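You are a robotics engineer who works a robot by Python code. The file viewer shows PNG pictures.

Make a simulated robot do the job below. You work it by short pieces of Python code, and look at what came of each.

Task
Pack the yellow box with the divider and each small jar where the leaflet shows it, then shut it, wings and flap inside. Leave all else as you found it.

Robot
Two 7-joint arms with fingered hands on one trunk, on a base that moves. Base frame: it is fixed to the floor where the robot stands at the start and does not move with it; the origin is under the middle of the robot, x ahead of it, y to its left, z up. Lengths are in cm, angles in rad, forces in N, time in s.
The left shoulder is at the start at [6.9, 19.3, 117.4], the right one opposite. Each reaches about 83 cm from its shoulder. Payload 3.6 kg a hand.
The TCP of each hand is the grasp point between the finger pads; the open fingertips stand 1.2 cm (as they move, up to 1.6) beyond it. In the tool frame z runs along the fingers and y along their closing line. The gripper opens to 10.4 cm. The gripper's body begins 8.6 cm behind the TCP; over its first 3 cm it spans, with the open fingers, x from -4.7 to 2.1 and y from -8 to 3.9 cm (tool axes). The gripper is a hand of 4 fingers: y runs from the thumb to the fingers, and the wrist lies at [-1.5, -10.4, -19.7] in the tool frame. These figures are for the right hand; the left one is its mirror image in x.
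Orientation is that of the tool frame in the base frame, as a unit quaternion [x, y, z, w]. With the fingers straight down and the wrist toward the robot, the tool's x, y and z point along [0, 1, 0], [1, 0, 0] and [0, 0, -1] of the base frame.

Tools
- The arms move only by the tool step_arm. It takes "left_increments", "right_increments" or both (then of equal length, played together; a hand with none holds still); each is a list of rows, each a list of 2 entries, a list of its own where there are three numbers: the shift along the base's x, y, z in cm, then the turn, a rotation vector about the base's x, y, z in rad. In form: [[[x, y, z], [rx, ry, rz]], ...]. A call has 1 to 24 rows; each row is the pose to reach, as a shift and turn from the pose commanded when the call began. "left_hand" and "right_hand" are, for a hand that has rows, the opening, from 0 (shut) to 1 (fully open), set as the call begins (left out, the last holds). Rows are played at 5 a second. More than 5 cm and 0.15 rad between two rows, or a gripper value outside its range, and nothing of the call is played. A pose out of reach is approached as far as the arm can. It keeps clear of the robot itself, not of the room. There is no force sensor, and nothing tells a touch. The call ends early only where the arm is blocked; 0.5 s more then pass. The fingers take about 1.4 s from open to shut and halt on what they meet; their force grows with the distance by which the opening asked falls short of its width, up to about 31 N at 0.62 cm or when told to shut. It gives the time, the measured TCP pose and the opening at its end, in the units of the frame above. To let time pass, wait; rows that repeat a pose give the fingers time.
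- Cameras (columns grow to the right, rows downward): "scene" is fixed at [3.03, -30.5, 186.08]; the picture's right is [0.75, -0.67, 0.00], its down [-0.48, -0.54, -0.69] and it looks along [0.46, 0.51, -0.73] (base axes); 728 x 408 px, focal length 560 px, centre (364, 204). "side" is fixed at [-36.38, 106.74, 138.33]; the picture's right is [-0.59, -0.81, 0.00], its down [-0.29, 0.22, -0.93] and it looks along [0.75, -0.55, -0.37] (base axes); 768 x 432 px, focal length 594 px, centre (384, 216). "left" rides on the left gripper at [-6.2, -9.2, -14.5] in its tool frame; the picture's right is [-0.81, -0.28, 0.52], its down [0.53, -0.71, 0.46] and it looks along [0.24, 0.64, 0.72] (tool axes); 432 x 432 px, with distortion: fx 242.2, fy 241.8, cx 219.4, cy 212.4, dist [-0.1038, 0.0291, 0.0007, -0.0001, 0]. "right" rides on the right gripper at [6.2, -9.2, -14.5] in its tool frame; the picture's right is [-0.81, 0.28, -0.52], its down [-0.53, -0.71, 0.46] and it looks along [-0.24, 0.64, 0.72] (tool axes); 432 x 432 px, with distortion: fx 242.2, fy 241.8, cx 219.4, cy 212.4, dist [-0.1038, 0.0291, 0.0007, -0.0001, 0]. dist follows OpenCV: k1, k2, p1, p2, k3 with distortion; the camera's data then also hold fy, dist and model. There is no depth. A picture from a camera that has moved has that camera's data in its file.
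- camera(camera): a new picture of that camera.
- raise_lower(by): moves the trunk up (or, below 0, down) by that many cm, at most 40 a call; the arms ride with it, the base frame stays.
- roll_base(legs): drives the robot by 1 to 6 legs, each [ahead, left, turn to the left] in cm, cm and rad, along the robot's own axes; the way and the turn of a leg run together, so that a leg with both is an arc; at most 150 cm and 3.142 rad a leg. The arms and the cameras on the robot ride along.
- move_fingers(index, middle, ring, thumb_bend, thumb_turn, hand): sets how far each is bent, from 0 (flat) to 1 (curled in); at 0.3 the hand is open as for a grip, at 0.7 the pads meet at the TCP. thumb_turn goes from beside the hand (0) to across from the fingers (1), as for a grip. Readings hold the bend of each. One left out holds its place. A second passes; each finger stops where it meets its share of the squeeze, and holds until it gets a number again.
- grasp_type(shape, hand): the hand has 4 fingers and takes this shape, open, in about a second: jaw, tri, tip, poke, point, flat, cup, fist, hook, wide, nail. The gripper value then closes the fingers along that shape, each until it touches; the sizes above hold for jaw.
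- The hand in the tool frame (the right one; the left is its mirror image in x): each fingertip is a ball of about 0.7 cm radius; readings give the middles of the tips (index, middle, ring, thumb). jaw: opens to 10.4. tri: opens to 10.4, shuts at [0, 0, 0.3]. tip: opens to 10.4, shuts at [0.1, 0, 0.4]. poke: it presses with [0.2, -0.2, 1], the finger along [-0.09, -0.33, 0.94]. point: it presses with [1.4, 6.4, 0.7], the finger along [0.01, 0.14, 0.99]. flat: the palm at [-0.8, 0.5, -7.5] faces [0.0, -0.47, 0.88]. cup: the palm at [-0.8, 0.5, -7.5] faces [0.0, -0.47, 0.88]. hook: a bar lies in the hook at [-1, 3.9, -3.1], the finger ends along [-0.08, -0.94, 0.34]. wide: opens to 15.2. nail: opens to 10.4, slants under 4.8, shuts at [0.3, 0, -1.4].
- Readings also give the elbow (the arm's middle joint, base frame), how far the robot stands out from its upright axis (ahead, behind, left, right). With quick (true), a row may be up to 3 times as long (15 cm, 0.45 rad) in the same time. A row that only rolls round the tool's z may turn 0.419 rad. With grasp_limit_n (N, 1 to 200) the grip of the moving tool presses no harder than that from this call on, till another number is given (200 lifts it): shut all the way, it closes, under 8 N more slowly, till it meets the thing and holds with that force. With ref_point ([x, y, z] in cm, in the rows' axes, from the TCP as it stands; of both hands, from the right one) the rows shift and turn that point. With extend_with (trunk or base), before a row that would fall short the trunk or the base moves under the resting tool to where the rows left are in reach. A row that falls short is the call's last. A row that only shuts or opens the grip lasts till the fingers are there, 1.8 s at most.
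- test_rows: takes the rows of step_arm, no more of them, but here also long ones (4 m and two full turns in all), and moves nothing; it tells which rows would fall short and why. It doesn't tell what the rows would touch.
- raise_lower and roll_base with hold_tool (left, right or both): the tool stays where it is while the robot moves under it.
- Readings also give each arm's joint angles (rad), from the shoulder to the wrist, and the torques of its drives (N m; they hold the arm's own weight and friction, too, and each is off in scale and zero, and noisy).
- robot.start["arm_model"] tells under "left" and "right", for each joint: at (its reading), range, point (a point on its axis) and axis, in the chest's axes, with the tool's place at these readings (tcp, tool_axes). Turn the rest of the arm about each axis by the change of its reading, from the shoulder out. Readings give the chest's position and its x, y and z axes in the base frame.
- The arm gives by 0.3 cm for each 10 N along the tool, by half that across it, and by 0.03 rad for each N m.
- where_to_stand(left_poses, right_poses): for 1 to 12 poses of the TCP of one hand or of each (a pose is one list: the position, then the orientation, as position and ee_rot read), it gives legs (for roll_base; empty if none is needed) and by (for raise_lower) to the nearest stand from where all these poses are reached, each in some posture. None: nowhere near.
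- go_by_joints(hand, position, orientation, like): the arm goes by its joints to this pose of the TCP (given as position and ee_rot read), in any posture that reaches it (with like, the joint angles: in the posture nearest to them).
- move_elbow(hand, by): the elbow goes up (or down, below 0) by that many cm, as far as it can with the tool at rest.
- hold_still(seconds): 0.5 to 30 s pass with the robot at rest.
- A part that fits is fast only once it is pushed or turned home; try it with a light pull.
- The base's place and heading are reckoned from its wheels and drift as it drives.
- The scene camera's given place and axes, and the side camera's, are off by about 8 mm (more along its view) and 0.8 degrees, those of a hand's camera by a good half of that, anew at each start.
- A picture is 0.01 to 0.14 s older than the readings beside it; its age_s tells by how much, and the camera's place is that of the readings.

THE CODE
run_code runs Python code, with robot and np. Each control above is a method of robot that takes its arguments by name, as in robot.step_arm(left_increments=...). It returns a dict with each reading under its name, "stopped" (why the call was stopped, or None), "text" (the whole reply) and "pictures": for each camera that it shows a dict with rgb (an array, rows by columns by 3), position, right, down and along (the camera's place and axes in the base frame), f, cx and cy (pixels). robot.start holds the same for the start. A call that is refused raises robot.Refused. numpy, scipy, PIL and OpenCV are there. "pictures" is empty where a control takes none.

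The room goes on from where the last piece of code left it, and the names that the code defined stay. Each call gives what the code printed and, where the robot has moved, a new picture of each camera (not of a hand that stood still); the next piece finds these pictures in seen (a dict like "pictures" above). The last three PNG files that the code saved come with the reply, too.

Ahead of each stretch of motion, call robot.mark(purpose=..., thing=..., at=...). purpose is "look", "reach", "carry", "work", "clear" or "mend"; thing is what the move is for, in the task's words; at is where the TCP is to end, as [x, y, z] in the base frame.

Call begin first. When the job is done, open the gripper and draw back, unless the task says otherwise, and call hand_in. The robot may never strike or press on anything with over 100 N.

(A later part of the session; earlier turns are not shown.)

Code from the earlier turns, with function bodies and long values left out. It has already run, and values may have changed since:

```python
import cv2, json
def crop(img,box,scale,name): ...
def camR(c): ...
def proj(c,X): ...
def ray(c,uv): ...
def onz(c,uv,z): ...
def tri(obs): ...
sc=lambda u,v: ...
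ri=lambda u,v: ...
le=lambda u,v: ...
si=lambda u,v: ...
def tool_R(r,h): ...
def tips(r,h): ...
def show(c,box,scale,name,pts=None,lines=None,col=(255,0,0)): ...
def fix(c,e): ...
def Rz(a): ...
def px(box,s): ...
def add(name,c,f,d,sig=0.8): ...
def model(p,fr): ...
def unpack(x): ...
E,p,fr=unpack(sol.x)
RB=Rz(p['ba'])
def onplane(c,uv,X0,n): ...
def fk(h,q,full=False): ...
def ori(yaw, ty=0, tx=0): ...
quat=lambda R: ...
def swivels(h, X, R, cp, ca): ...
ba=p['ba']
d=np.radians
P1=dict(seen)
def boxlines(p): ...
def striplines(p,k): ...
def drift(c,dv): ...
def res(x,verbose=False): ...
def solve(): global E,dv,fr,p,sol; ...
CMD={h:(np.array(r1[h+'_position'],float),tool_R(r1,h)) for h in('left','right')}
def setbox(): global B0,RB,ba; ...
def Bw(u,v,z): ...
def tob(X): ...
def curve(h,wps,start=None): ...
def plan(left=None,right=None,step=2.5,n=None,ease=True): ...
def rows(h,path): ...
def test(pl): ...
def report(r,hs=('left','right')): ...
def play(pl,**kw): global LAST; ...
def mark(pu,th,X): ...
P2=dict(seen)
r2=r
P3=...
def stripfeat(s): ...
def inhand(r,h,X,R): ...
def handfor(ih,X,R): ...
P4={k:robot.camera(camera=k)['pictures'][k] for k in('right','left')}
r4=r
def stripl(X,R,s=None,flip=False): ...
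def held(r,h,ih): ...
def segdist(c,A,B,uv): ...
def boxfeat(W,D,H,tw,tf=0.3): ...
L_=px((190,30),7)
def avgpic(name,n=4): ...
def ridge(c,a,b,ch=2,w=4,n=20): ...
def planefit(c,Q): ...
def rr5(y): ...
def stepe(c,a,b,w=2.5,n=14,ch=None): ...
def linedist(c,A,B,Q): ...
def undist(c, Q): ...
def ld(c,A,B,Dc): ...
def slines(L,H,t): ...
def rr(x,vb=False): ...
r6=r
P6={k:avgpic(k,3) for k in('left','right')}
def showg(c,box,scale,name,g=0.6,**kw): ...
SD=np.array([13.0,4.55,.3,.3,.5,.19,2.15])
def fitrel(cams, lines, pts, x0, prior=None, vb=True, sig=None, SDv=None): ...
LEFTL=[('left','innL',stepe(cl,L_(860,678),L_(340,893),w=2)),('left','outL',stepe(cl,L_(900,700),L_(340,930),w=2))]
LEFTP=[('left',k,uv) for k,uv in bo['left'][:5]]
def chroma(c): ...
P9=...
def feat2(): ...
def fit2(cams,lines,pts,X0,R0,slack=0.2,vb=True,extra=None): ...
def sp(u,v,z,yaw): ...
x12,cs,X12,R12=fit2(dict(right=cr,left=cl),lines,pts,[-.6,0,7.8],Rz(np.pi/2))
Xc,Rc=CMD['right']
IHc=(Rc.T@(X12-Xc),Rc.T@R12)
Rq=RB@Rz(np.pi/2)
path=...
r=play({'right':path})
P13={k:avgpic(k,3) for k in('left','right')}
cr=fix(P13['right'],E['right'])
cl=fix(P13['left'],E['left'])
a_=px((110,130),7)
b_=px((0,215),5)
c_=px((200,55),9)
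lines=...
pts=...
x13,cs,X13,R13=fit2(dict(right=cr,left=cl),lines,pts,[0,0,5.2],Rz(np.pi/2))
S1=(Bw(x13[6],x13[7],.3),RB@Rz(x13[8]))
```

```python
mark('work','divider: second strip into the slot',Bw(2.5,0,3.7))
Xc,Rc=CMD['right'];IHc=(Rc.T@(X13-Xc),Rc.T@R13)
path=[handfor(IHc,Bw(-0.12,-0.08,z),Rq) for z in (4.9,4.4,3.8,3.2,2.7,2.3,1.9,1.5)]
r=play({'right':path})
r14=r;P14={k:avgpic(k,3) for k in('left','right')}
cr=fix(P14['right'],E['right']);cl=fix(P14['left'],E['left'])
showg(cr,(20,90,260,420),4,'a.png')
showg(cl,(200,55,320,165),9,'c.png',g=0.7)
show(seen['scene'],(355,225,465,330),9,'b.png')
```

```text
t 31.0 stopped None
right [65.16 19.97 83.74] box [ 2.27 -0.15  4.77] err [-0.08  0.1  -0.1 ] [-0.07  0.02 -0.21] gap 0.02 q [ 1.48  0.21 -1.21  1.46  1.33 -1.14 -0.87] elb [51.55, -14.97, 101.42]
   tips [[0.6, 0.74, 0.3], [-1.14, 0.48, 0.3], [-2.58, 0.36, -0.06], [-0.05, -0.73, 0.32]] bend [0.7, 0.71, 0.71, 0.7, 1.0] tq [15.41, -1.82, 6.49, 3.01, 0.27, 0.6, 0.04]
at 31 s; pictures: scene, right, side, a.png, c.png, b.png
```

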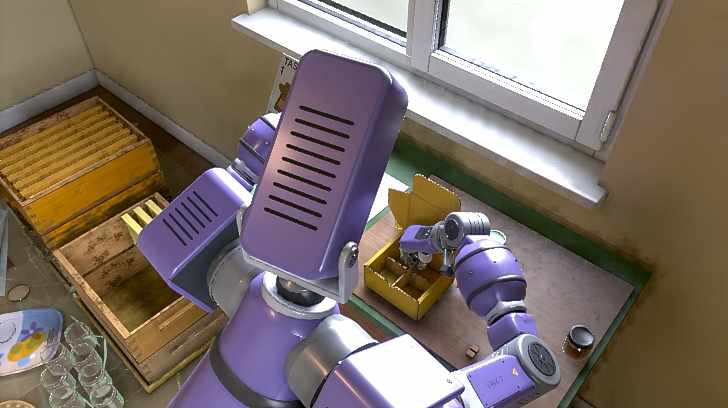

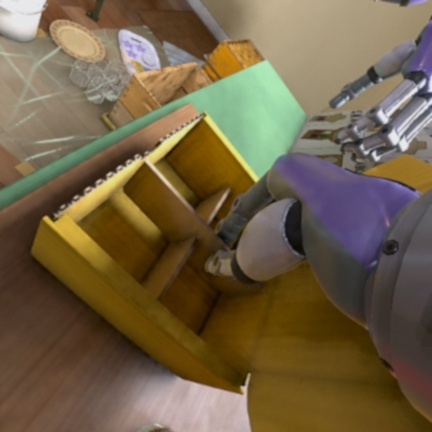

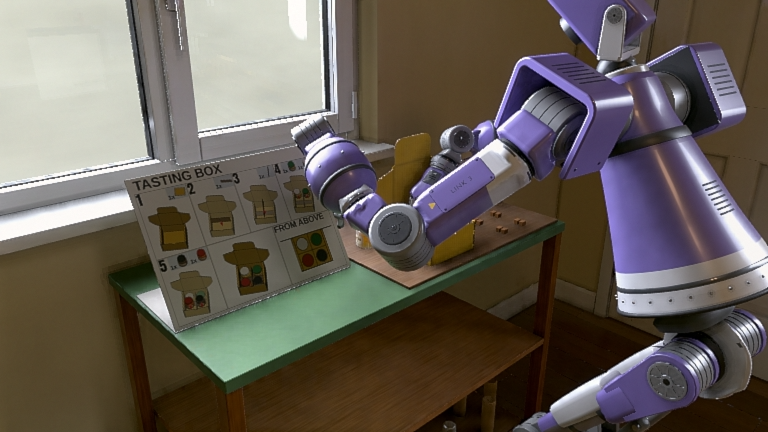

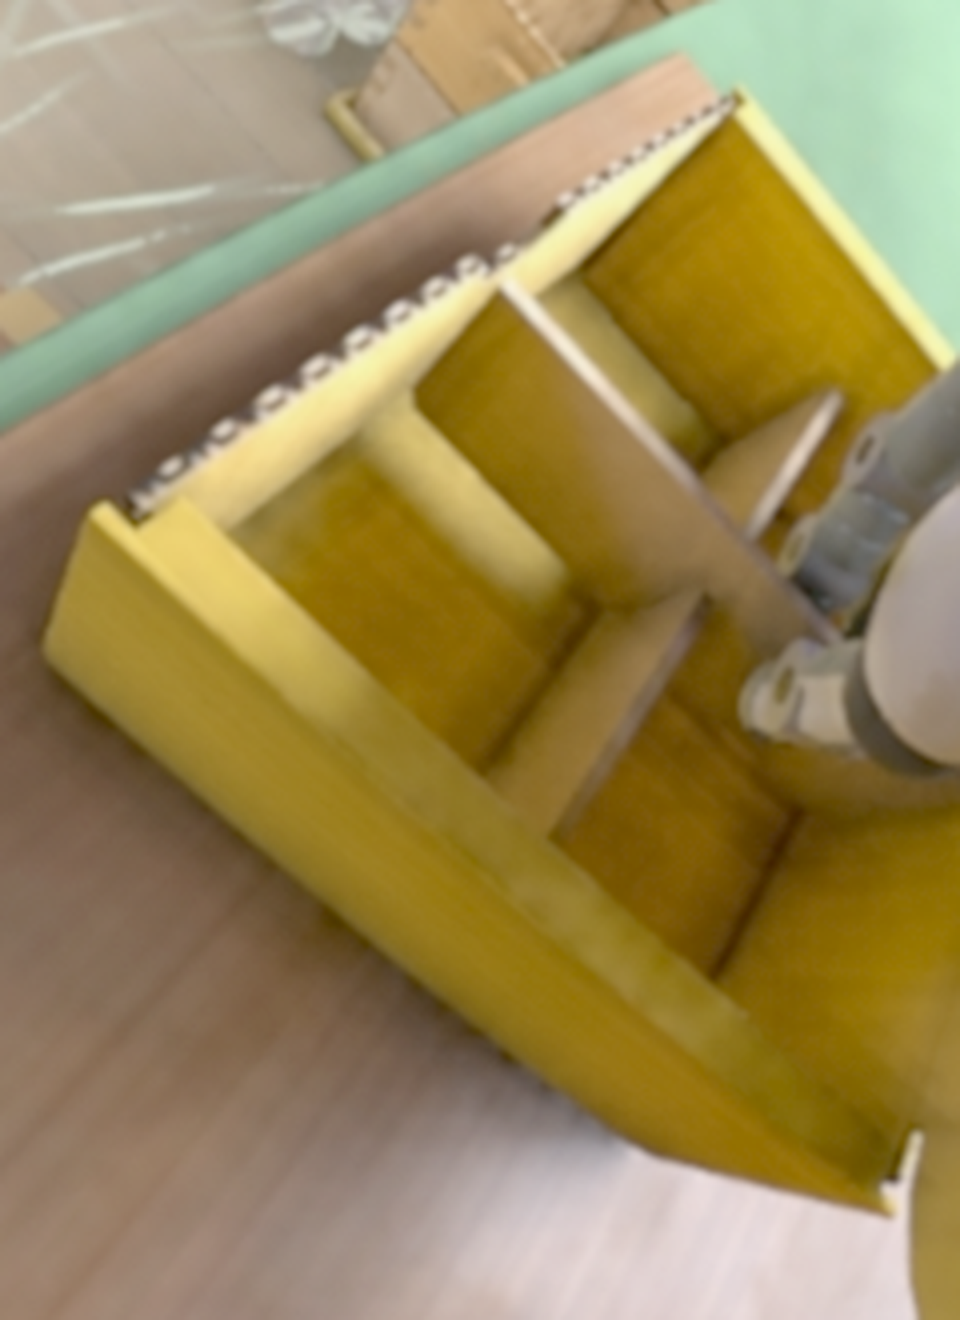

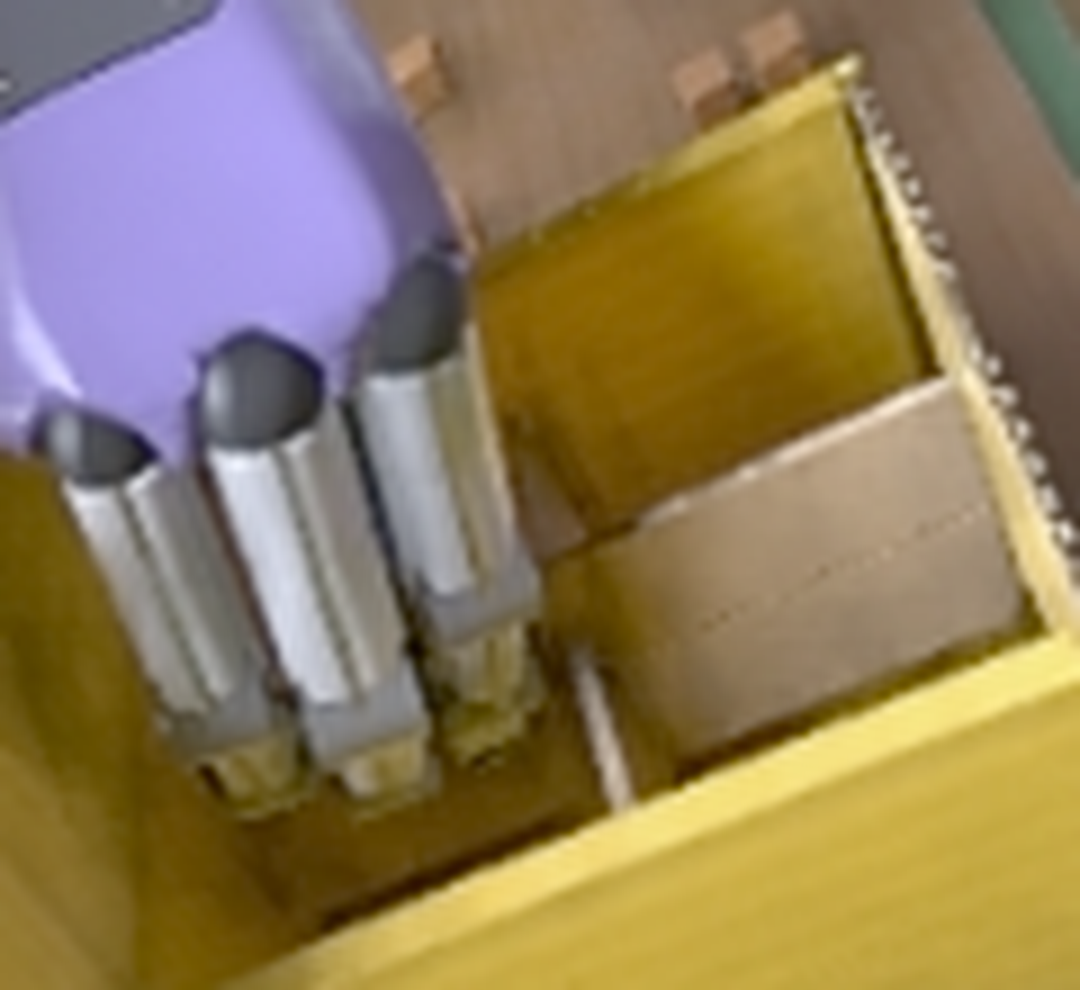

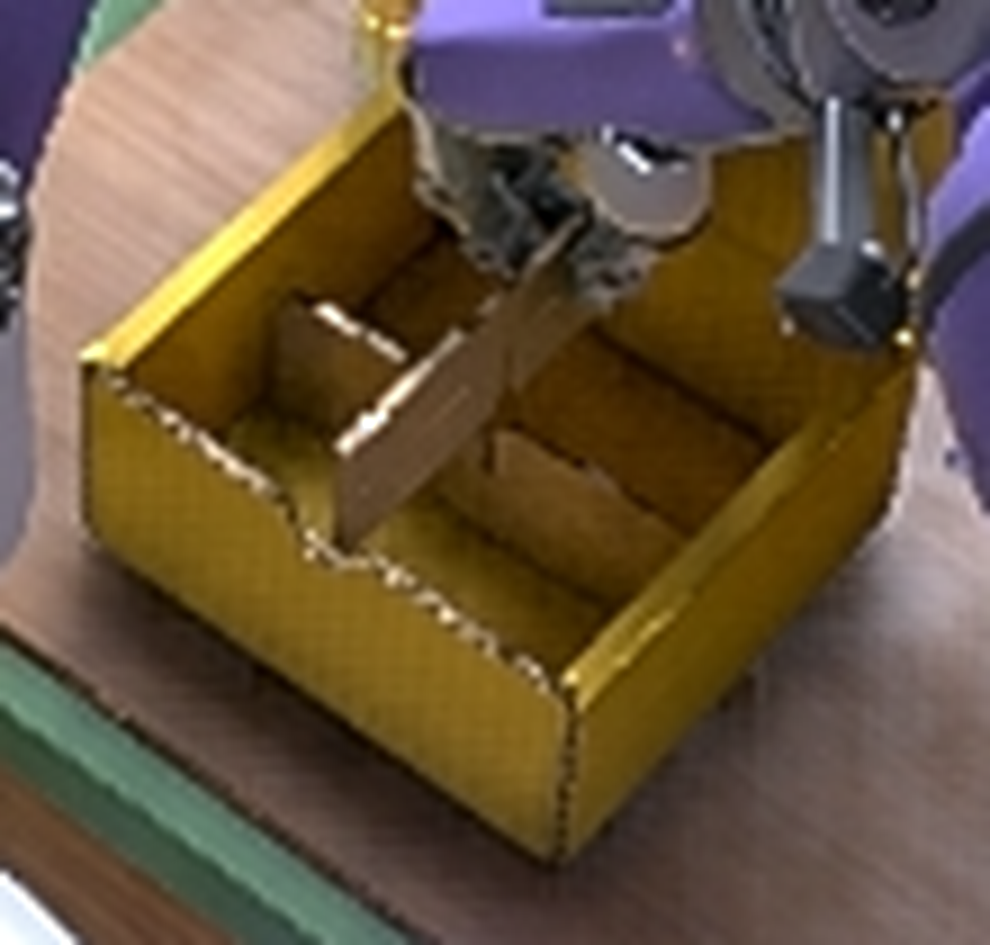

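```python
path=[handfor(IHc,Bw(u,v,z),Rq) for u,v,z in ((0.02,-0.03,1.15),(0.14,0.0,0.8),(0.16,0.0,0.5),(0.16,0,0.28))]
r=play({'right':path})
r15=r;P15={k:avgpic(k,3) for k in('left','right')}
cr=fix(P15['right'],E['right']);cl=fix(P15['left'],E['left'])
showg(cr,(20,90,260,420),4,'a.png')
showg(cl,(200,55,320,165),9,'c.png',g=0.7)
show(avgpic('scene',2),(355,225,465,330),9,'b.png')
```

```text
t 32.2 stopped None
right [65.56 20.25 82.54] box [2.69 0.08 3.57] err [ 0.05  0.27 -0.08] [ 0.04  0.04 -0.2 ] gap 0.02 q [ 1.47  0.19 -1.22  1.42  1.32 -1.12 -0.9 ] elb [50.97, -14.39, 101.13]
   tips [[0.6, 0.74, 0.3], [-1.14, 0.48, 0.3], [-2.58, 0.36, -0.06], [-0.05, -0.73, 0.32]] bend [0.7, 0.71, 0.71, 0.7, 1.0] tq [15.47, -1.94, 6.64, 3.17, 0.24, 0.56, 0.03]
at 32 s; pictures: scene, right, side, a.png, c.png, b.png
```

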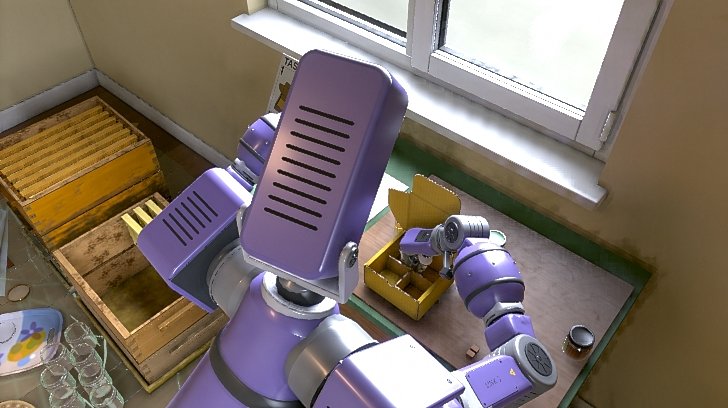

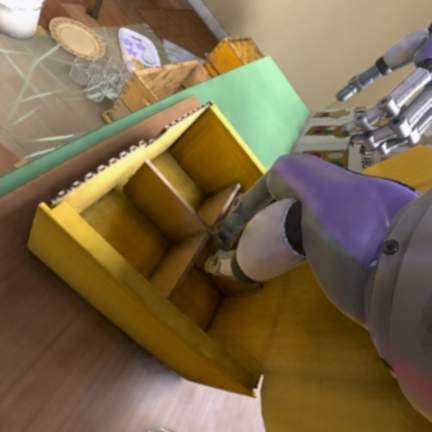

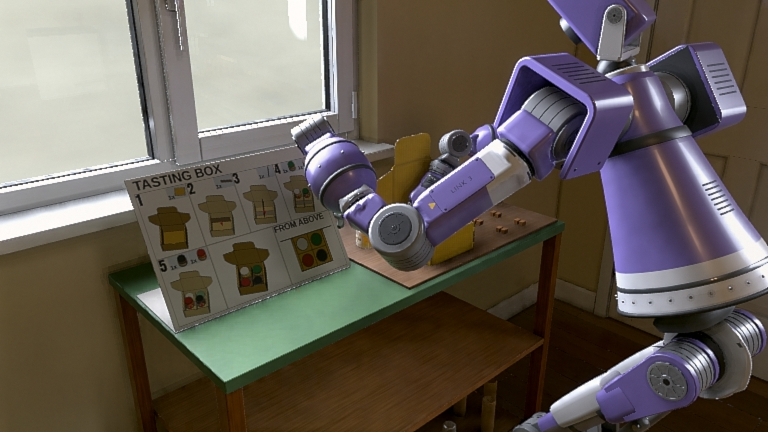

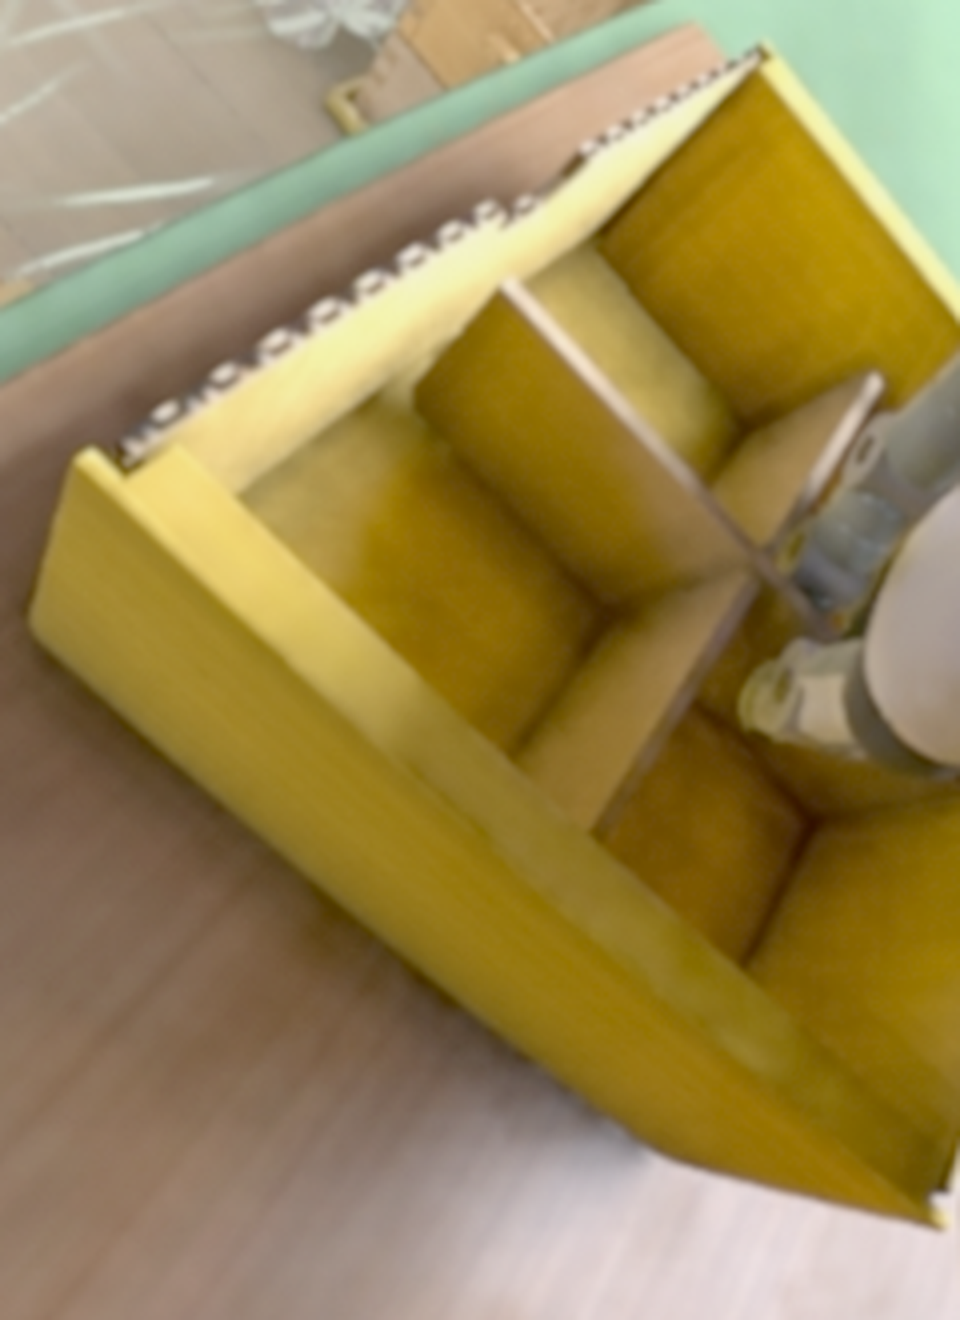

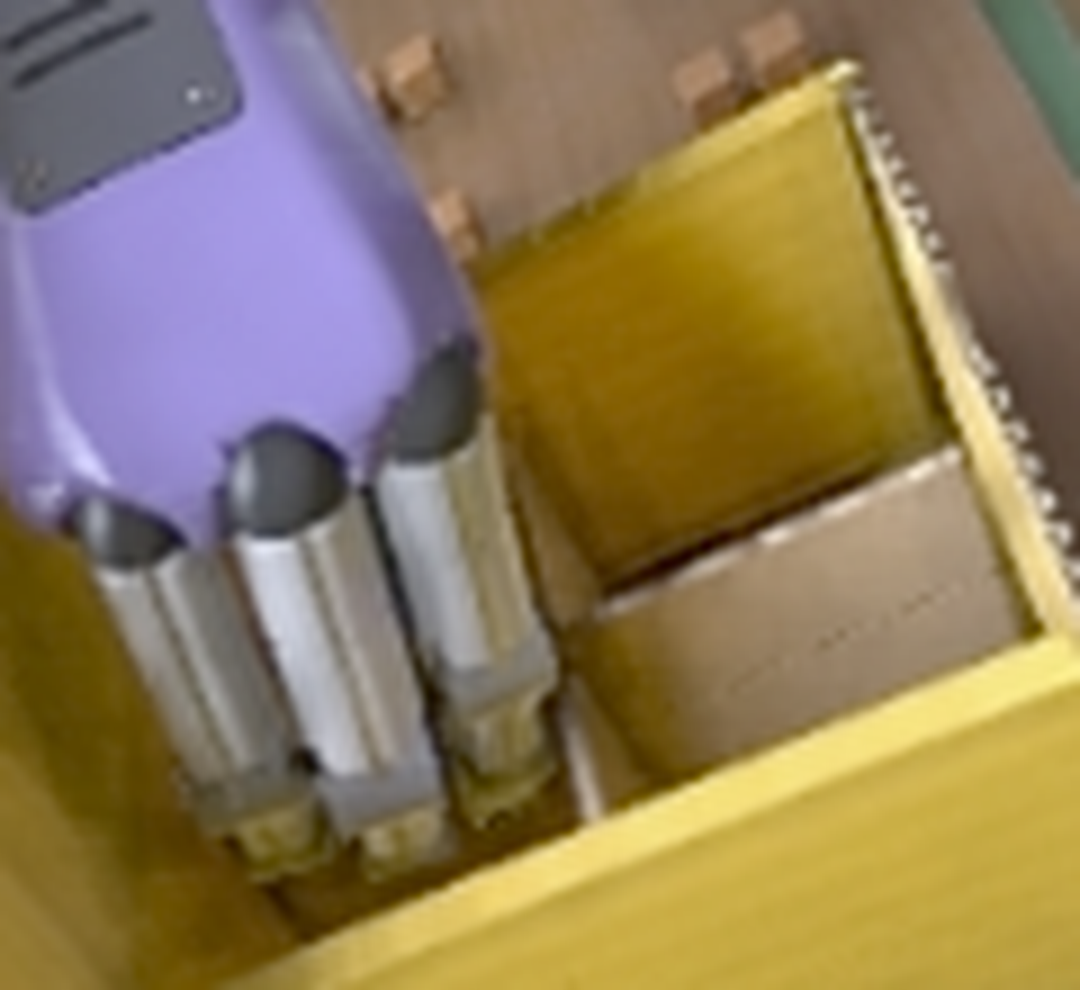

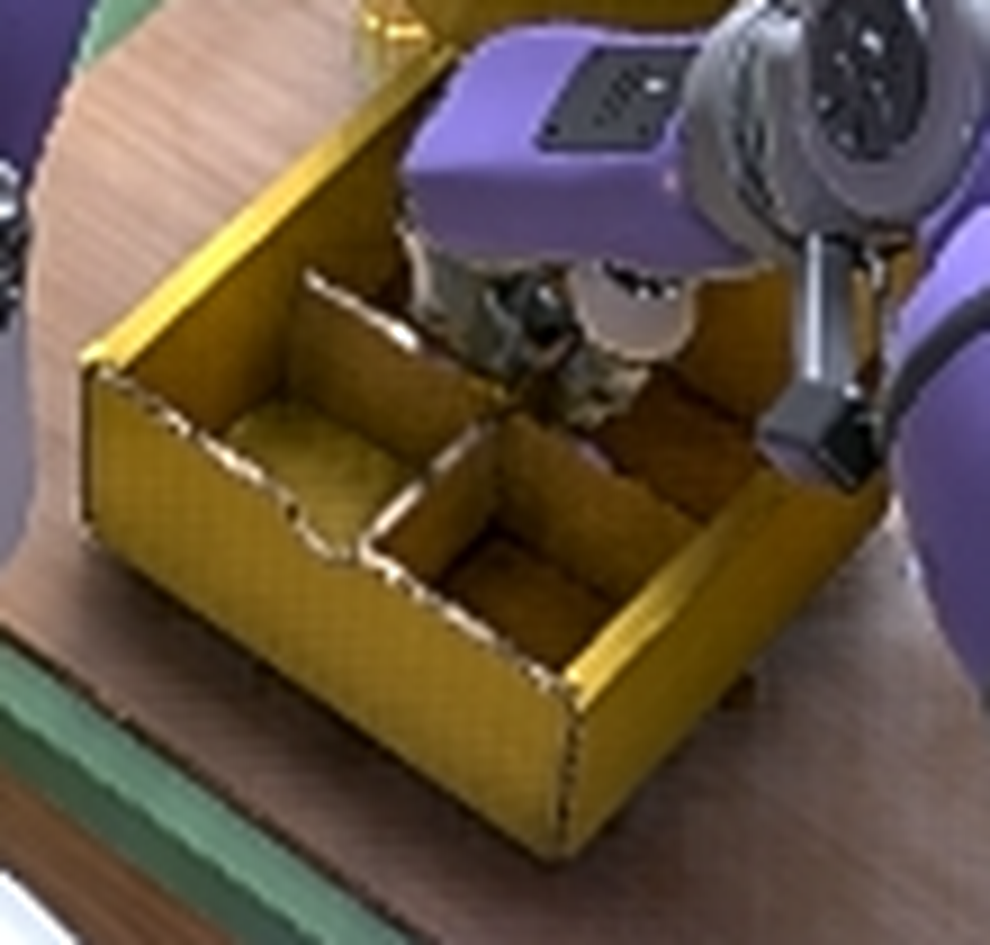

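```python
a_=px((20,90),4);c_=px((200,55),9)
LEFTL=[('left','innL',stepe(cl,L_(860,678),L_(340,893),w=2)),('left','outL',stepe(cl,L_(900,700),L_(340,930),w=2))]
lines=[('right','top',ridge(cr,a_(525,305),a_(690,482))),('right','endL',stepe(cr,a_(430,370),a_(490,302),n=8,w=1.8)),
('right','innL',stepe(cr,a_(775,85),a_(940,305),w=2)),('right','outL',stepe(cr,a_(785,68),a_(945,280),w=2)),('right','front',ridge(cr,a_(600,145),a_(745,65),w=2.5)),
('right','1:top',ridge(cr,a_(825,470),a_(868,390),n=8)),('right','1:top',ridge(chroma(cr),a_(640,770),a_(730,625),n=8)),('right','innR',stepe(cr,a_(260,520),a_(730,950),w=2)),
('left','top',ridge(cl,c_(620,600),c_(930,462),w=2.5)),('left','1:top',ridge(cl,c_(570,725),c_(592,810),w=2.5,n=8))]+LEFTL
pts=[('right',k,a_(*v)) for k,v in {'TLm':(507,283),'FLt':(766,42),'1:c2m':(875,376),'FRt':(86,450),'FRb':(29,627),'BRt':(945,1230),'BRb':(655,1152)}.items()]
pts+=[('left','TLm',c_(957,450)),('left','FRt',c_(855,62))]+[q for q in LEFTP if q[1] not in('BRt','FRt')]
x15,cs,X15,R15=fit2(dict(right=cr,left=cl),lines,pts,[0,0,.3],Rz(np.pi/2))
S1=(Bw(x15[6],x15[7],.3),RB@Rz(x15[8]))
showg(cs['right'],(20,90,270,420),4,'a.png',lines=stripl(X15,R15,SD,True)+stripl(*S1,SD))
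```

```text
right top -0.03 0.18 0.11
right endL -0.05 -0.33 0.15
right innL -0.05 -0.35 0.12
right outL 0.05 1.2 0.5
right front -0.97 1.37 0.76
right 1:top 0.01 0.47 0.16
right 1:top 0.08 -0.76 1.65
right innR 0.2 -1.68 0.54
left top -0.07 -0.2 0.36
left 1:top -0.25 -0.01 0.03
left innL 0.08 0.02 0.04
left outL -0.28 -0.25 0.14
right TLm [ 0.13 -0.53]; right FLt [0.4  0.24]; right 1:c2m [1.09 0.49]; right FRt [-0.24  2.53]; right FRb [0.54 0.88]; right BRt [-0.86 -0.27]; right BRb [-0.06  1.6 ]; left TLm [0.28 0.54]; left FRt [-0.44 -0.07]; left FLt [-0.75  1.3 ]; left FLb [0.17 1.8 ]; left BLt [0.21 1.25]; 
strip2 [ 0.15 -0.02  0.24] [0.09 0.87 0.08] [-0.5   0.1   0.66] [10.78  0.97  0.89] strip1 [0.23 0.08] 1.6598885547860958 [0.04 0.17]
right [-0.03 -0.    0.18] cam shift in box [-0.16  0.16  0.04]
left [-0.04 -0.08 -0.04] cam shift in box [ 0.01 -0.09 -0.  ]
at 32 s; pictures: a.png
```

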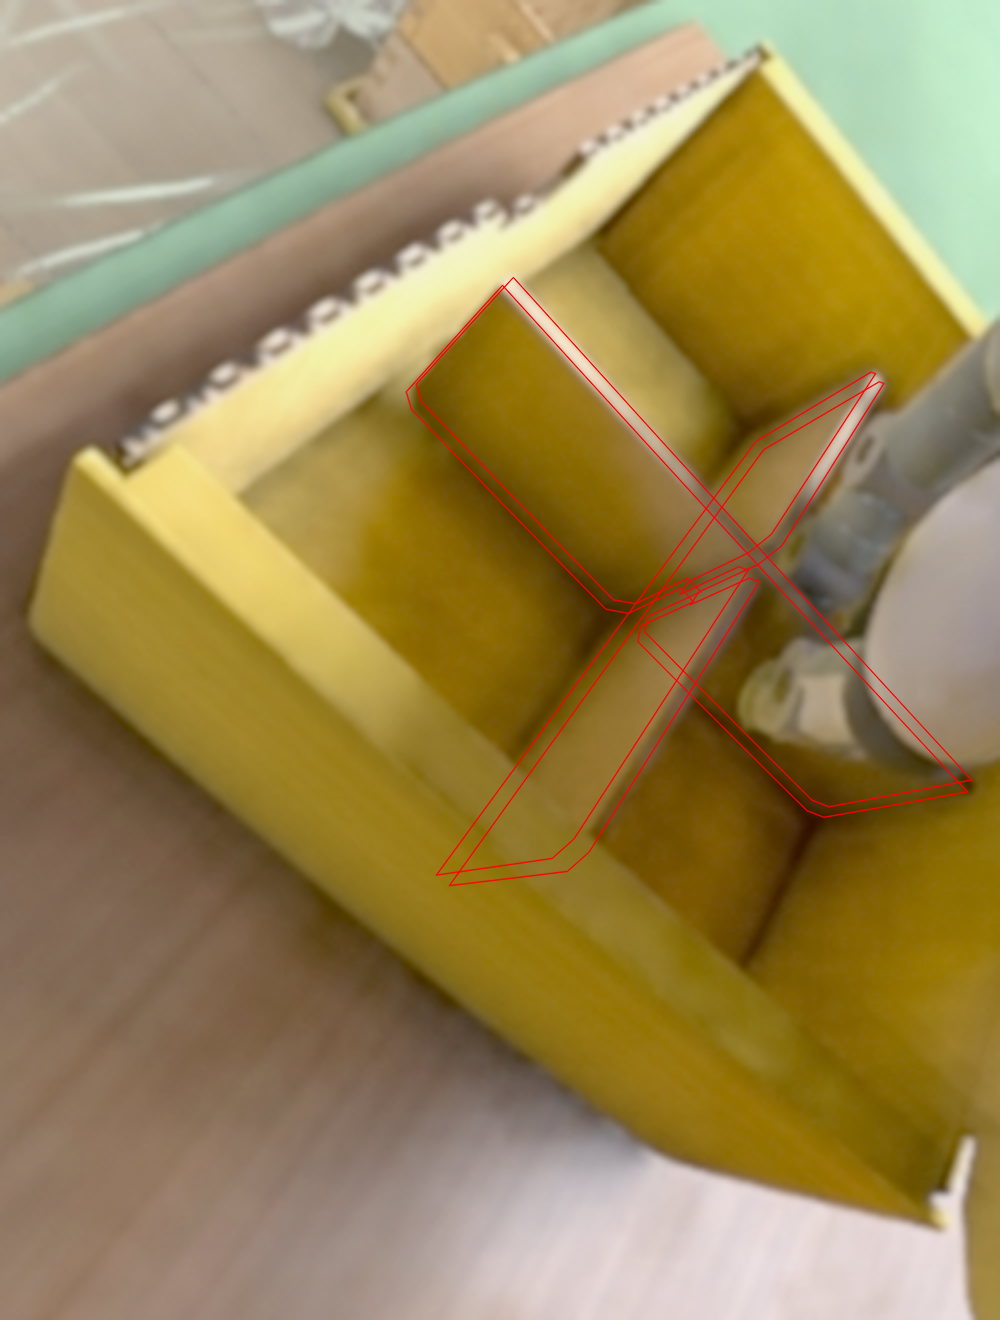

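```python
def jarl(X,rl=2.5,rb=2.72,H=5.75,hl=1.1,R=np.eye(3)):
    a=np.linspace(0,2*np.pi,25);c=lambda r,z:[X+R@[r*np.cos(t),r*np.sin(t),z] for t in a]
    return [c(rl,H),c(rl,H-hl),c(rb,0.3),c(rb,H-hl-0.7)]
JP={k:np.array([*fr[k],p['z0']]) for k in('red','green','black','white')}
show(fix(P9['right'],E['right']),(40,0,190,175),6,'a.png',lines=jarl(JP['red'])+jarl(JP['green']))
show(fix(P1['left'],E['left']),(280,145,360,225),12,'b.png',lines=jarl(JP['white']))
show(fix(P3['left'],E['left']),(190,30,240,80),16,'c.png',lines=jarl(JP['black']))
def intool(c,r,h,uv,x):
    X=np.array(r[h+'_position']);R=tool_R(r,h)
    return (onplane(c,uv,X+R@[x,0,0],R[:,0])-X)@R
cl4=fix(P4['left'],E['left'])
for n,uv,x in(('iPIP',(182,285),1.4),('iDIP',(287,380),1.3),('mPIP',(98,310),-0.4),('mDIP',(225,390),-0.4),('iMCP',(10,75),1.0),('tIP',(413,258),0.9),('ttip',(388,362),0),('tMP',(395,50),0),('tMPl',(322,45),0),('tMPr',(457,30),0)):
    print(n,intool(cl4,r4,'right',L_(*uv),x))
cl6=fix(P6['left'],E['left']);f=px((190,50),7)
for n,uv,x in(('iPIP',(398,435),1.4),('iDIP',(470,510),1.3),('mPIP',(290,467),-0.4),('iMCP',(215,295),1.0),('back',(155,190),-1),('back2',(230,10),-1),('web',(420,110),1),('thumbL',(418,130),0),('thumbR',(605,130),0),('tMP',(565,265),0),('tIP',(578,422),.9)):
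    print(n,intool(cl6,r6,'right',f(*uv),x))
cl2=fix(P2['left'],E['left']);f=px((180,0),6)
for n,uv,x in(('iPIP',(377,104),1.4),('iDIP',(430,163),1.3),('mPIP',(338,113),-0.4),('tIP',(582,36),.9)):
    print(n,intool(cl2,r2,'right',f(*uv),x))
```

```text
iPIP [ 1.4   2.01 -3.42]
iDIP [ 1.3   1.2  -0.99]
mPIP [-0.4   3.77 -3.05]
mDIP [-0.4   2.48 -0.56]
iMCP [ 1.    2.82 -7.48]
tIP [ 0.9  -1.59 -1.65]
ttip [-0.   -0.44  0.28]
tMP [ 0.   -2.62 -4.47]
tMPl [ 0.   -1.61 -5.11]
tMPr [-0.   -3.63 -4.25]
iPIP [ 1.4   1.33 -3.39]
iDIP [ 1.3   0.69 -1.01]
mPIP [-0.4   3.75 -2.79]
iMCP [ 1.    3.2  -7.53]
back [-1.    3.5  -9.01]
back2 [ -1.     0.82 -11.11]
web [ 1.   -1.45 -8.71]
thumbL [ 0.   -1.29 -7.98]
thumbR [ 0.   -4.35 -6.31]
tMP [ 0.   -2.84 -4.25]
tIP [ 0.9  -1.96 -1.52]
iPIP [ 1.4   3.37 -3.38]
iDIP [ 1.3   2.64 -0.96]
mPIP [-0.4   4.69 -3.24]
tIP [ 0.9  -2.94 -1.66]
at 32 s; pictures: a.png, b.png, c.png
```

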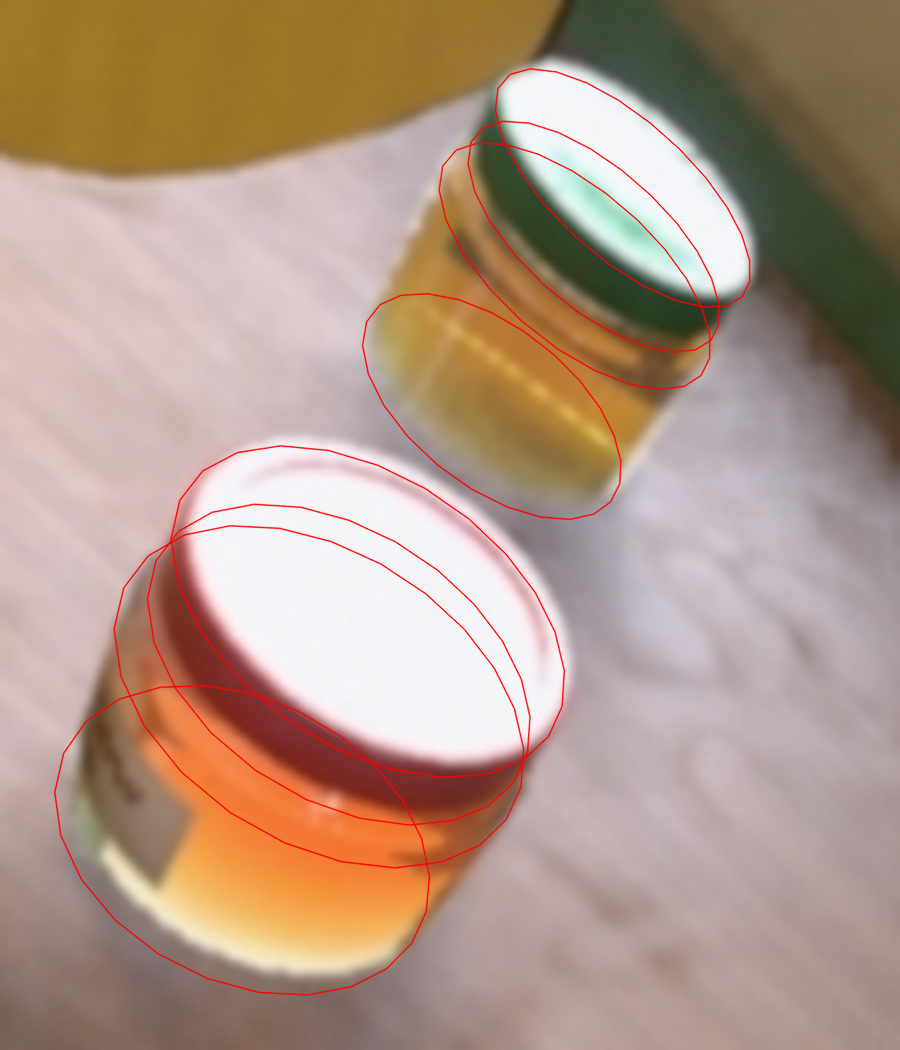

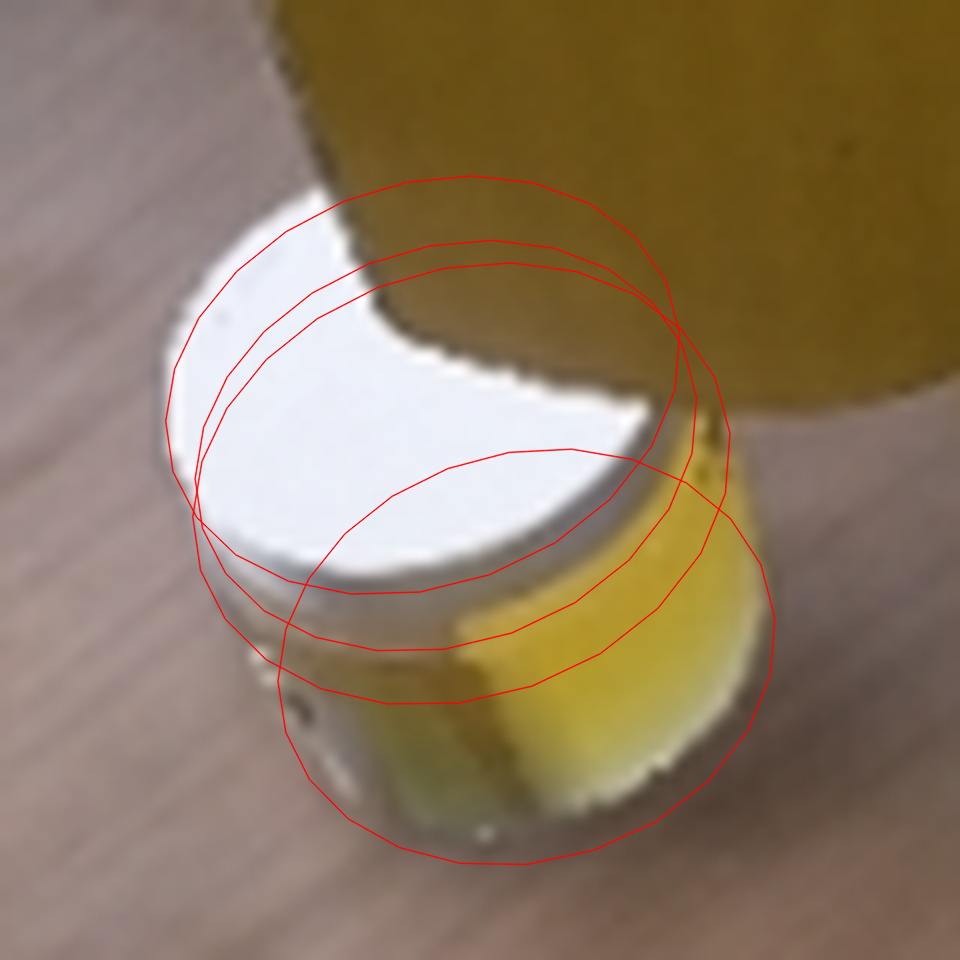

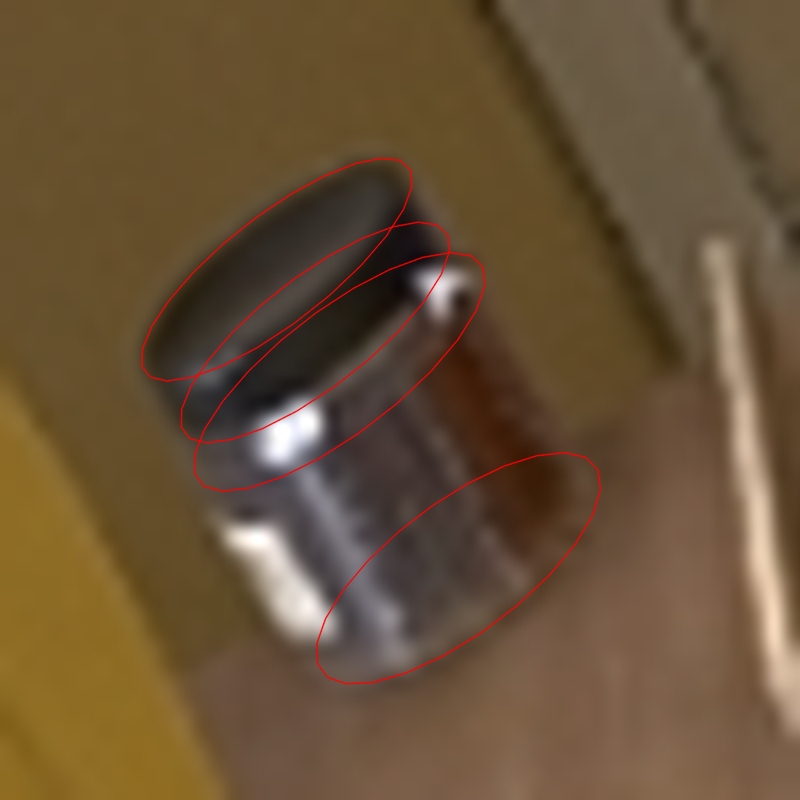

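```python
def spheres(h,Yt=3.2,shape='tip',jar=None):
    S_=[('itip',(0.2 if shape=='tip' else .6,Yt,0.4),.72),('iDIP',(0.4,Yt+0.6*min(1,(6.3-Yt)/3),-1.0),.9),('iPIP',(0.6,1.7+(Yt-.55)*.8,-3.4),.95),('iP',(0.8,(4.6+(Yt-.55)*.8)/2,-5.5),.95),('iMCP',(1.0,2.9,-7.5),1.2),
        ('mMCP',(-1.2,3.1,-7.6),1.1),('rMCP',(-3.4,2.7,-7.9),1.1),
        ('ttip',(0,-Yt-.15,.3),.9),('tIP',(0,-Yt-1.1+.15*(Yt-.8),-1.6),1.1),('tMP',(0,-2.8-.55*(Yt-.8),-4.3),1.2),('tbase',(0,-2.9-.3*(Yt-.8),-7.2),1.8)]
    if shape=='tip': S_+=[('mPIP',(-1.1,1.0,-3.3),.95),('rPIP',(-2.9,.8,-3.6),.95)]
    else: S_+=[('mtip',(-1.1,Yt,.4),.72),('mDIP',(-1.1,Yt+1.4-.17*Yt,-.7),.9),('mPIP',(-1.1,3.3+.57*Yt,-3.1),.95),('rtip',(-2.75,Yt,0),.72),('rPIP',(-3,2.8+.6*Yt,-3.4),.95)]
    for t in(0,.33,.66,1):
        for x in(-3,-1.3,.4): S_.append(('palm',(x,2-7*t,-9-4*t),1.7))
    S_+=[('wbase',(-1.5,-7.1,-15.3),3.4),('drum',(-1.5,-10.4,-19.7),4.4),('cam',(6.2,-9.2,-14.5),1.8),('camarm',(3.5,-9,-15.5),1)]
    return [(n,np.array([c[0]*(1 if h=='right' else -1),c[1],c[2]]),r) for n,c,r in S_]
WING=np.array([(0,0.5),(2.5,1.2),(4.4,3.3),(6.05,6.6),(6.05,10.7),(0,13.4)])  # (out from the fold, up from the hinge)
def sheetpts(lid=90,wl=0,wr=0,flap=0,st=0.4):
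    # lid: angle from shut; wings, flap: folded in by that many degrees
    a=d(lid);e1=np.array([-np.cos(a),0,np.sin(a)]);n=np.array([-np.sin(a),0,-np.cos(a)]);ev=np.array([0,1.,0]);O=np.array([6.85,0,7.15]);out={}
    g=np.array([(s,v) for s in np.arange(0,13.41,st) for v in np.arange(-6.4,6.41,st)])
    out['lid']=O+g[:,:1]*e1+g[:,1:]*ev
    ef=e1*np.cos(d(flap))+n*np.sin(d(flap));g=np.array([(s,v) for s in np.arange(0,6.5,st) for v in np.arange(-6,6.01,st)])
    out['flap']=O+13.4*e1+g[:,:1]*ef+g[:,1:]*ev
    g=np.array([(w,s) for w in np.arange(0,6.06,st) for s in np.arange(0,13.41,st) if cv2.pointPolygonTest(np.float32(WING),(float(w),float(s)),True)>-.1])
    for nm,sg,an in(('wingL',1,wl),('wingR',-1,wr)):
        ew=sg*ev*np.cos(d(an))+n*np.sin(d(an));out[nm]=O+sg*6.4*ev+g[:,1:]*e1+g[:,:1]*ew
    return out
from scipy.spatial import cKDTree
def boxd(q,lo,hi):
    e=np.maximum(np.array(lo)-q,q-np.array(hi));return np.linalg.norm(np.maximum(e,0))+min(e.max(),0)
def cyld(q,c,r,h):
    e=np.array([np.linalg.norm(q[:2]-c[:2])-r,max(c[2]-q[2],q[2]-c[2]-h)]);return np.linalg.norm(np.maximum(e,0))+min(e.max(),0)
LFa=np.array([67.76-.5,40.44,78.4]);LFb=np.array([82.38-.5,41.99,104.6]);LFc=np.array([62.82-.5,82.2,78.4])
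LEAF=np.array([LFa+s*(LFb-LFa)+t*(LFc-LFa) for s in np.linspace(0,1,40) for t in np.linspace(0,.6,30)])
def clear(h,path,Yt=3.2,shape='tip',sheets=None,skip=(),held=None,lim=1.5):
    sh=sheetpts() if sheets is None else sheets
    T={k:cKDTree(v) for k,v in sh.items()};T['leaflet']=cKDTree(tob(LEAF));best={}
    sp_=spheres(h,Yt,shape)
    for i,(X,R) in enumerate(path):
        L=[(n,tob(X+R@c),r) for n,c,r in sp_]
        if held is not None:
            L+=[('jar',tob(X+R@(held[0]+held[1]@[2.2*np.cos(a),2.2*np.sin(a),z])),.5) for a in np.arange(0,6.28,.4) for z in(.5,3,5.3)]
        for n,q,r in L:
            D={k:t.query(q)[0]-.15 for k,t in T.items()}
            D['wallL']=boxd(q,[-7,6.82,0],[7,7.68,7.05]);D['wallR']=boxd(q,[-7,-7.68,0],[7,-6.82,7.05]);D['wallF']=boxd(q,[-6.95,-7,0],[-6.65,7,7.05]);D['wallB']=boxd(q,[6.7,-7,0],[7,7,7.05])
            D['div']=min(boxd(q,[.05,-6.5,0],[.35,6.5,4.85]),boxd(q,[-6.3,-.15,0],[6.7,.15,4.85]));D['mat']=q[2]
            for k,c in JP.items(): D[k]=cyld(q,tob(c),2.6,5.85)
            for k,v in D.items():
                if k in skip: continue
                if v-r<best.get(k,(9,))[0]: best[k]=(round(v-r,2),n,i)
    print(h,{k:(float(v[0]),v[1],v[2]) for k,v in best.items() if v[0]<lim})
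for k in JP: print(k,tob(JP[k]))
def oL(yaw,tilt=0,tx=0): return ori(ba+d(yaw),d(tilt),d(tx))   # tilt>0: body leans to the index side
def oR(yaw,tilt=0,tx=0): return ori(ba+d(yaw),d(-tilt),d(tx))
gq=tob(JP['green'])
Xc,Rc=CMD['right']
pl=plan(right=[(Xc+RB@[-.2,0,3.5],Rc),(Bw(1,-3,11.5),oR(98,12)),(Bw(1.5,-15,12),oR(92,18)),(Bw(8,-21.5,12),oR(90,22)),(Bw(16.5,-18,11.5),oR(90,22)),(Bw(gq[0],gq[1],10),oR(90,22))],step=3.2)
print(len(pl['right']));clear('right',pl['right'],2.0,'jaw',lim=3)
print(robot.test_rows(right_increments=rows('right',pl['right']))['text'])
for yaw in(35,40,45,50):
  for tl in(15,22,28):
    print(yaw,tl,end=' ');clear('right',[(Bw(3.25,-3.05,6.1),oR(yaw,tl))],lim=.6)
```

```text
red [  7.87 -13.26   0.  ]
green [20.   -9.59  0.  ]
black [  9.37 -36.65   0.  ]
white [11.36 10.67  0.  ]
16
right {'lid': (0.87, 'wbase', 0), 'wingL': (2.42, 'rPIP', 0), 'wingR': (0.82, 'wbase', 0), 'wallL': (2.26, 'mPIP', 0), 'wallR': (2.67, 'tIP', 0), 'wallB': (1.17, 'rtip', 0), 'div': (0.67, 'itip', 0), 'flap': (0.86, 'wbase', 0), 'green': (2.83, 'itip', 15)}
every row is in reach
right fingertips at the last pose, as now bent (base frame): [[83.3, 13.3, 88.5], [84.9, 13.3, 89.1], [86.3, 13.3, 90.0], [84.0, 12.0, 88.7]]
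35 15 right {'lid': (-0.55, 'rMCP', 0), 'wallB': (-0.19, 'iDIP', 0), 'div': (0.08, 'ttip', 0)}
35 22 right {'lid': (-0.09, 'iDIP', 0), 'wallB': (-0.14, 'iDIP', 0), 'div': (0.1, 'ttip', 0)}
35 28 right {'lid': (-0.01, 'iDIP', 0), 'wallB': (-0.09, 'iDIP', 0), 'div': (0.11, 'ttip', 0)}
40 15 right {'lid': (-0.49, 'rMCP', 0), 'wallR': (0.56, 'tIP', 0), 'wallB': (0.05, 'iDIP', 0), 'div': (0.13, 'ttip', 0)}
40 22 right {'lid': (0.15, 'iDIP', 0), 'wallB': (0.12, 'iDIP', 0), 'div': (0.15, 'ttip', 0)}
40 28 right {'lid': (0.22, 'iDIP', 0), 'wallB': (0.17, 'iDIP', 0), 'div': (0.17, 'ttip', 0)}
45 15 right {'lid': (-0.42, 'rMCP', 0), 'wallR': (0.31, 'tIP', 0), 'wallB': (0.32, 'iDIP', 0), 'div': (0.22, 'ttip', 0)}
45 22 right {'lid': (0.31, 'rMCP', 0), 'wallR': (0.41, 'tIP', 0), 'wallB': (0.39, 'iDIP', 0), 'div': (0.25, 'ttip', 0)}
45 28 right {'lid': (0.5, 'iDIP', 0), 'wallR': (0.4, 'ttip', 0), 'wallB': (0.44, 'iDIP', 0), 'div': (0.27, 'ttip', 0)}
50 15 right {'lid': (-0.31, 'rMCP', 0), 'wallR': (0.08, 'tIP', 0), 'div': (0.18, 'itip', 0)}
50 22 right {'lid': (0.47, 'rMCP', 0), 'wallR': (0.16, 'tIP', 0), 'div': (0.19, 'itip', 0)}
50 28 right {'wallR': (0.21, 'ttip', 0), 'div': (0.2, 'itip', 0)}
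at 32 s; pictures: scene, side
```

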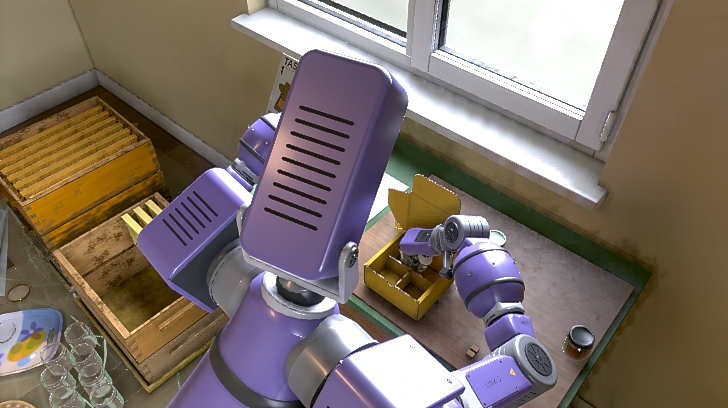

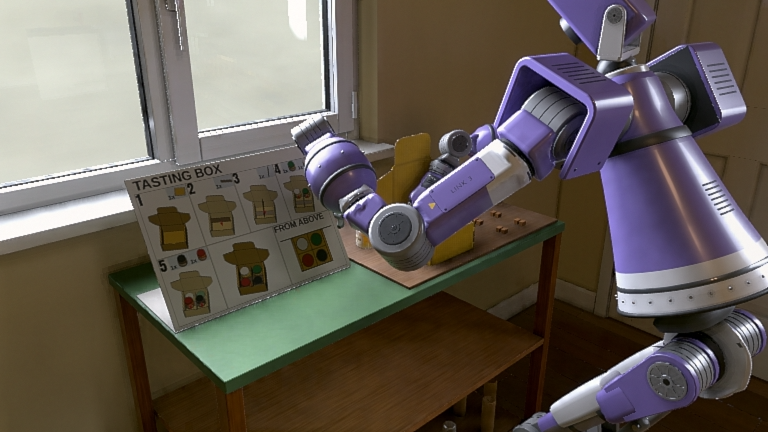

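```python
mark('clear','divider',Bw(1,-3,11.5))
r=play({'right':[CMD['right']]},right_hand=0.2)
pl=plan(right=[(Xc+RB@[-.2,0,3.5],Rc),(Bw(1,-3,11.5),oR(98,12)),(Bw(1.5,-15,12),oR(92,18)),(Bw(8,-21.5,12),oR(90,25)),(Bw(16.5,-18,11.5),oR(90,25)),(Bw(gq[0],gq[1],9.5),oR(90,25))],step=3.2)
mark('reach','green jar',Bw(gq[0],gq[1],5.8))
r=play(pl)
r=robot.grasp_type(shape='tip',hand='right');report(r,['right']);r16=r
P16={k:avgpic(k,3) for k in('left','right')}
show(fix(P16['right'],E['right']),(100,130,330,380),5,'a.png',pts=tips(r16,'right'),lines=jarl(JP['green'],2.5,2.7,5.85,1.0))
show(fix(P16['left'],E['left']),(190,30,340,190),7,'b.png')
show(avgpic('scene',2),(355,155,585,330),5,'c.png')
```

```text
t 33.6 stopped None
right [65.56 20.26 82.57] box [2.7  0.09 3.6 ] err [ 0.05  0.28 -0.05] [ 0.04  0.04 -0.2 ] gap 2.14 q [ 1.47  0.19 -1.22  1.42  1.32 -1.12 -0.9 ] elb [50.97, -14.39, 101.13]
   tips [[0.59, 1.75, 0.39], [-1.09, 1.7, 0.49], [-2.68, 1.73, 0.04], [-0.01, -1.79, 0.31]] bend [0.62, 0.62, 0.62, 0.62, 1.0] tq [15.91, -1.75, 6.66, 3.19, 0.31, 0.58, 0.07]
t 37.3 stopped None
right [83.94 12.85 88.63] box [20.12 -9.34  9.66] err [0.09 0.26 0.16] [-0.01  0.24 -0.13] gap 2.12 q [ 1.65  0.17 -1.07  0.95  1.41 -1.   -1.28] elb [53.96, -14.0, 106.55]
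   tips [[0.59, 1.75, 0.39], [-1.09, 1.7, 0.49], [-2.68, 1.73, 0.04], [-0.01, -1.79, 0.31]] bend [0.62, 0.62, 0.62, 0.61, 1.0] tq [18.6, 0.01, 5.13, 3.3, 0.26, 0.65, 0.11]
t 38.2 stopped None
right [83.91 12.84 88.64] box [20.09 -9.35  9.67] err [0.06 0.25 0.17] [-0.    0.13 -0.13] gap 9.6 q [ 1.64  0.17 -1.07  0.95  1.41 -1.   -1.28] elb [54.01, -14.0, 106.02]
   tips [[0.05, 5.64, 0.24], [-0.92, -0.4, -4.31], [-2.53, -0.69, -5.28], [0.01, -5.91, 0.23]] bend [0.32, 0.91, 0.94, 0.34, 0.98] tq [18.71, -0.33, 5.45, 3.06, 0.32, 0.55, 0.03]
at 38 s; pictures: scene, right, side, a.png, b.png, c.png
```

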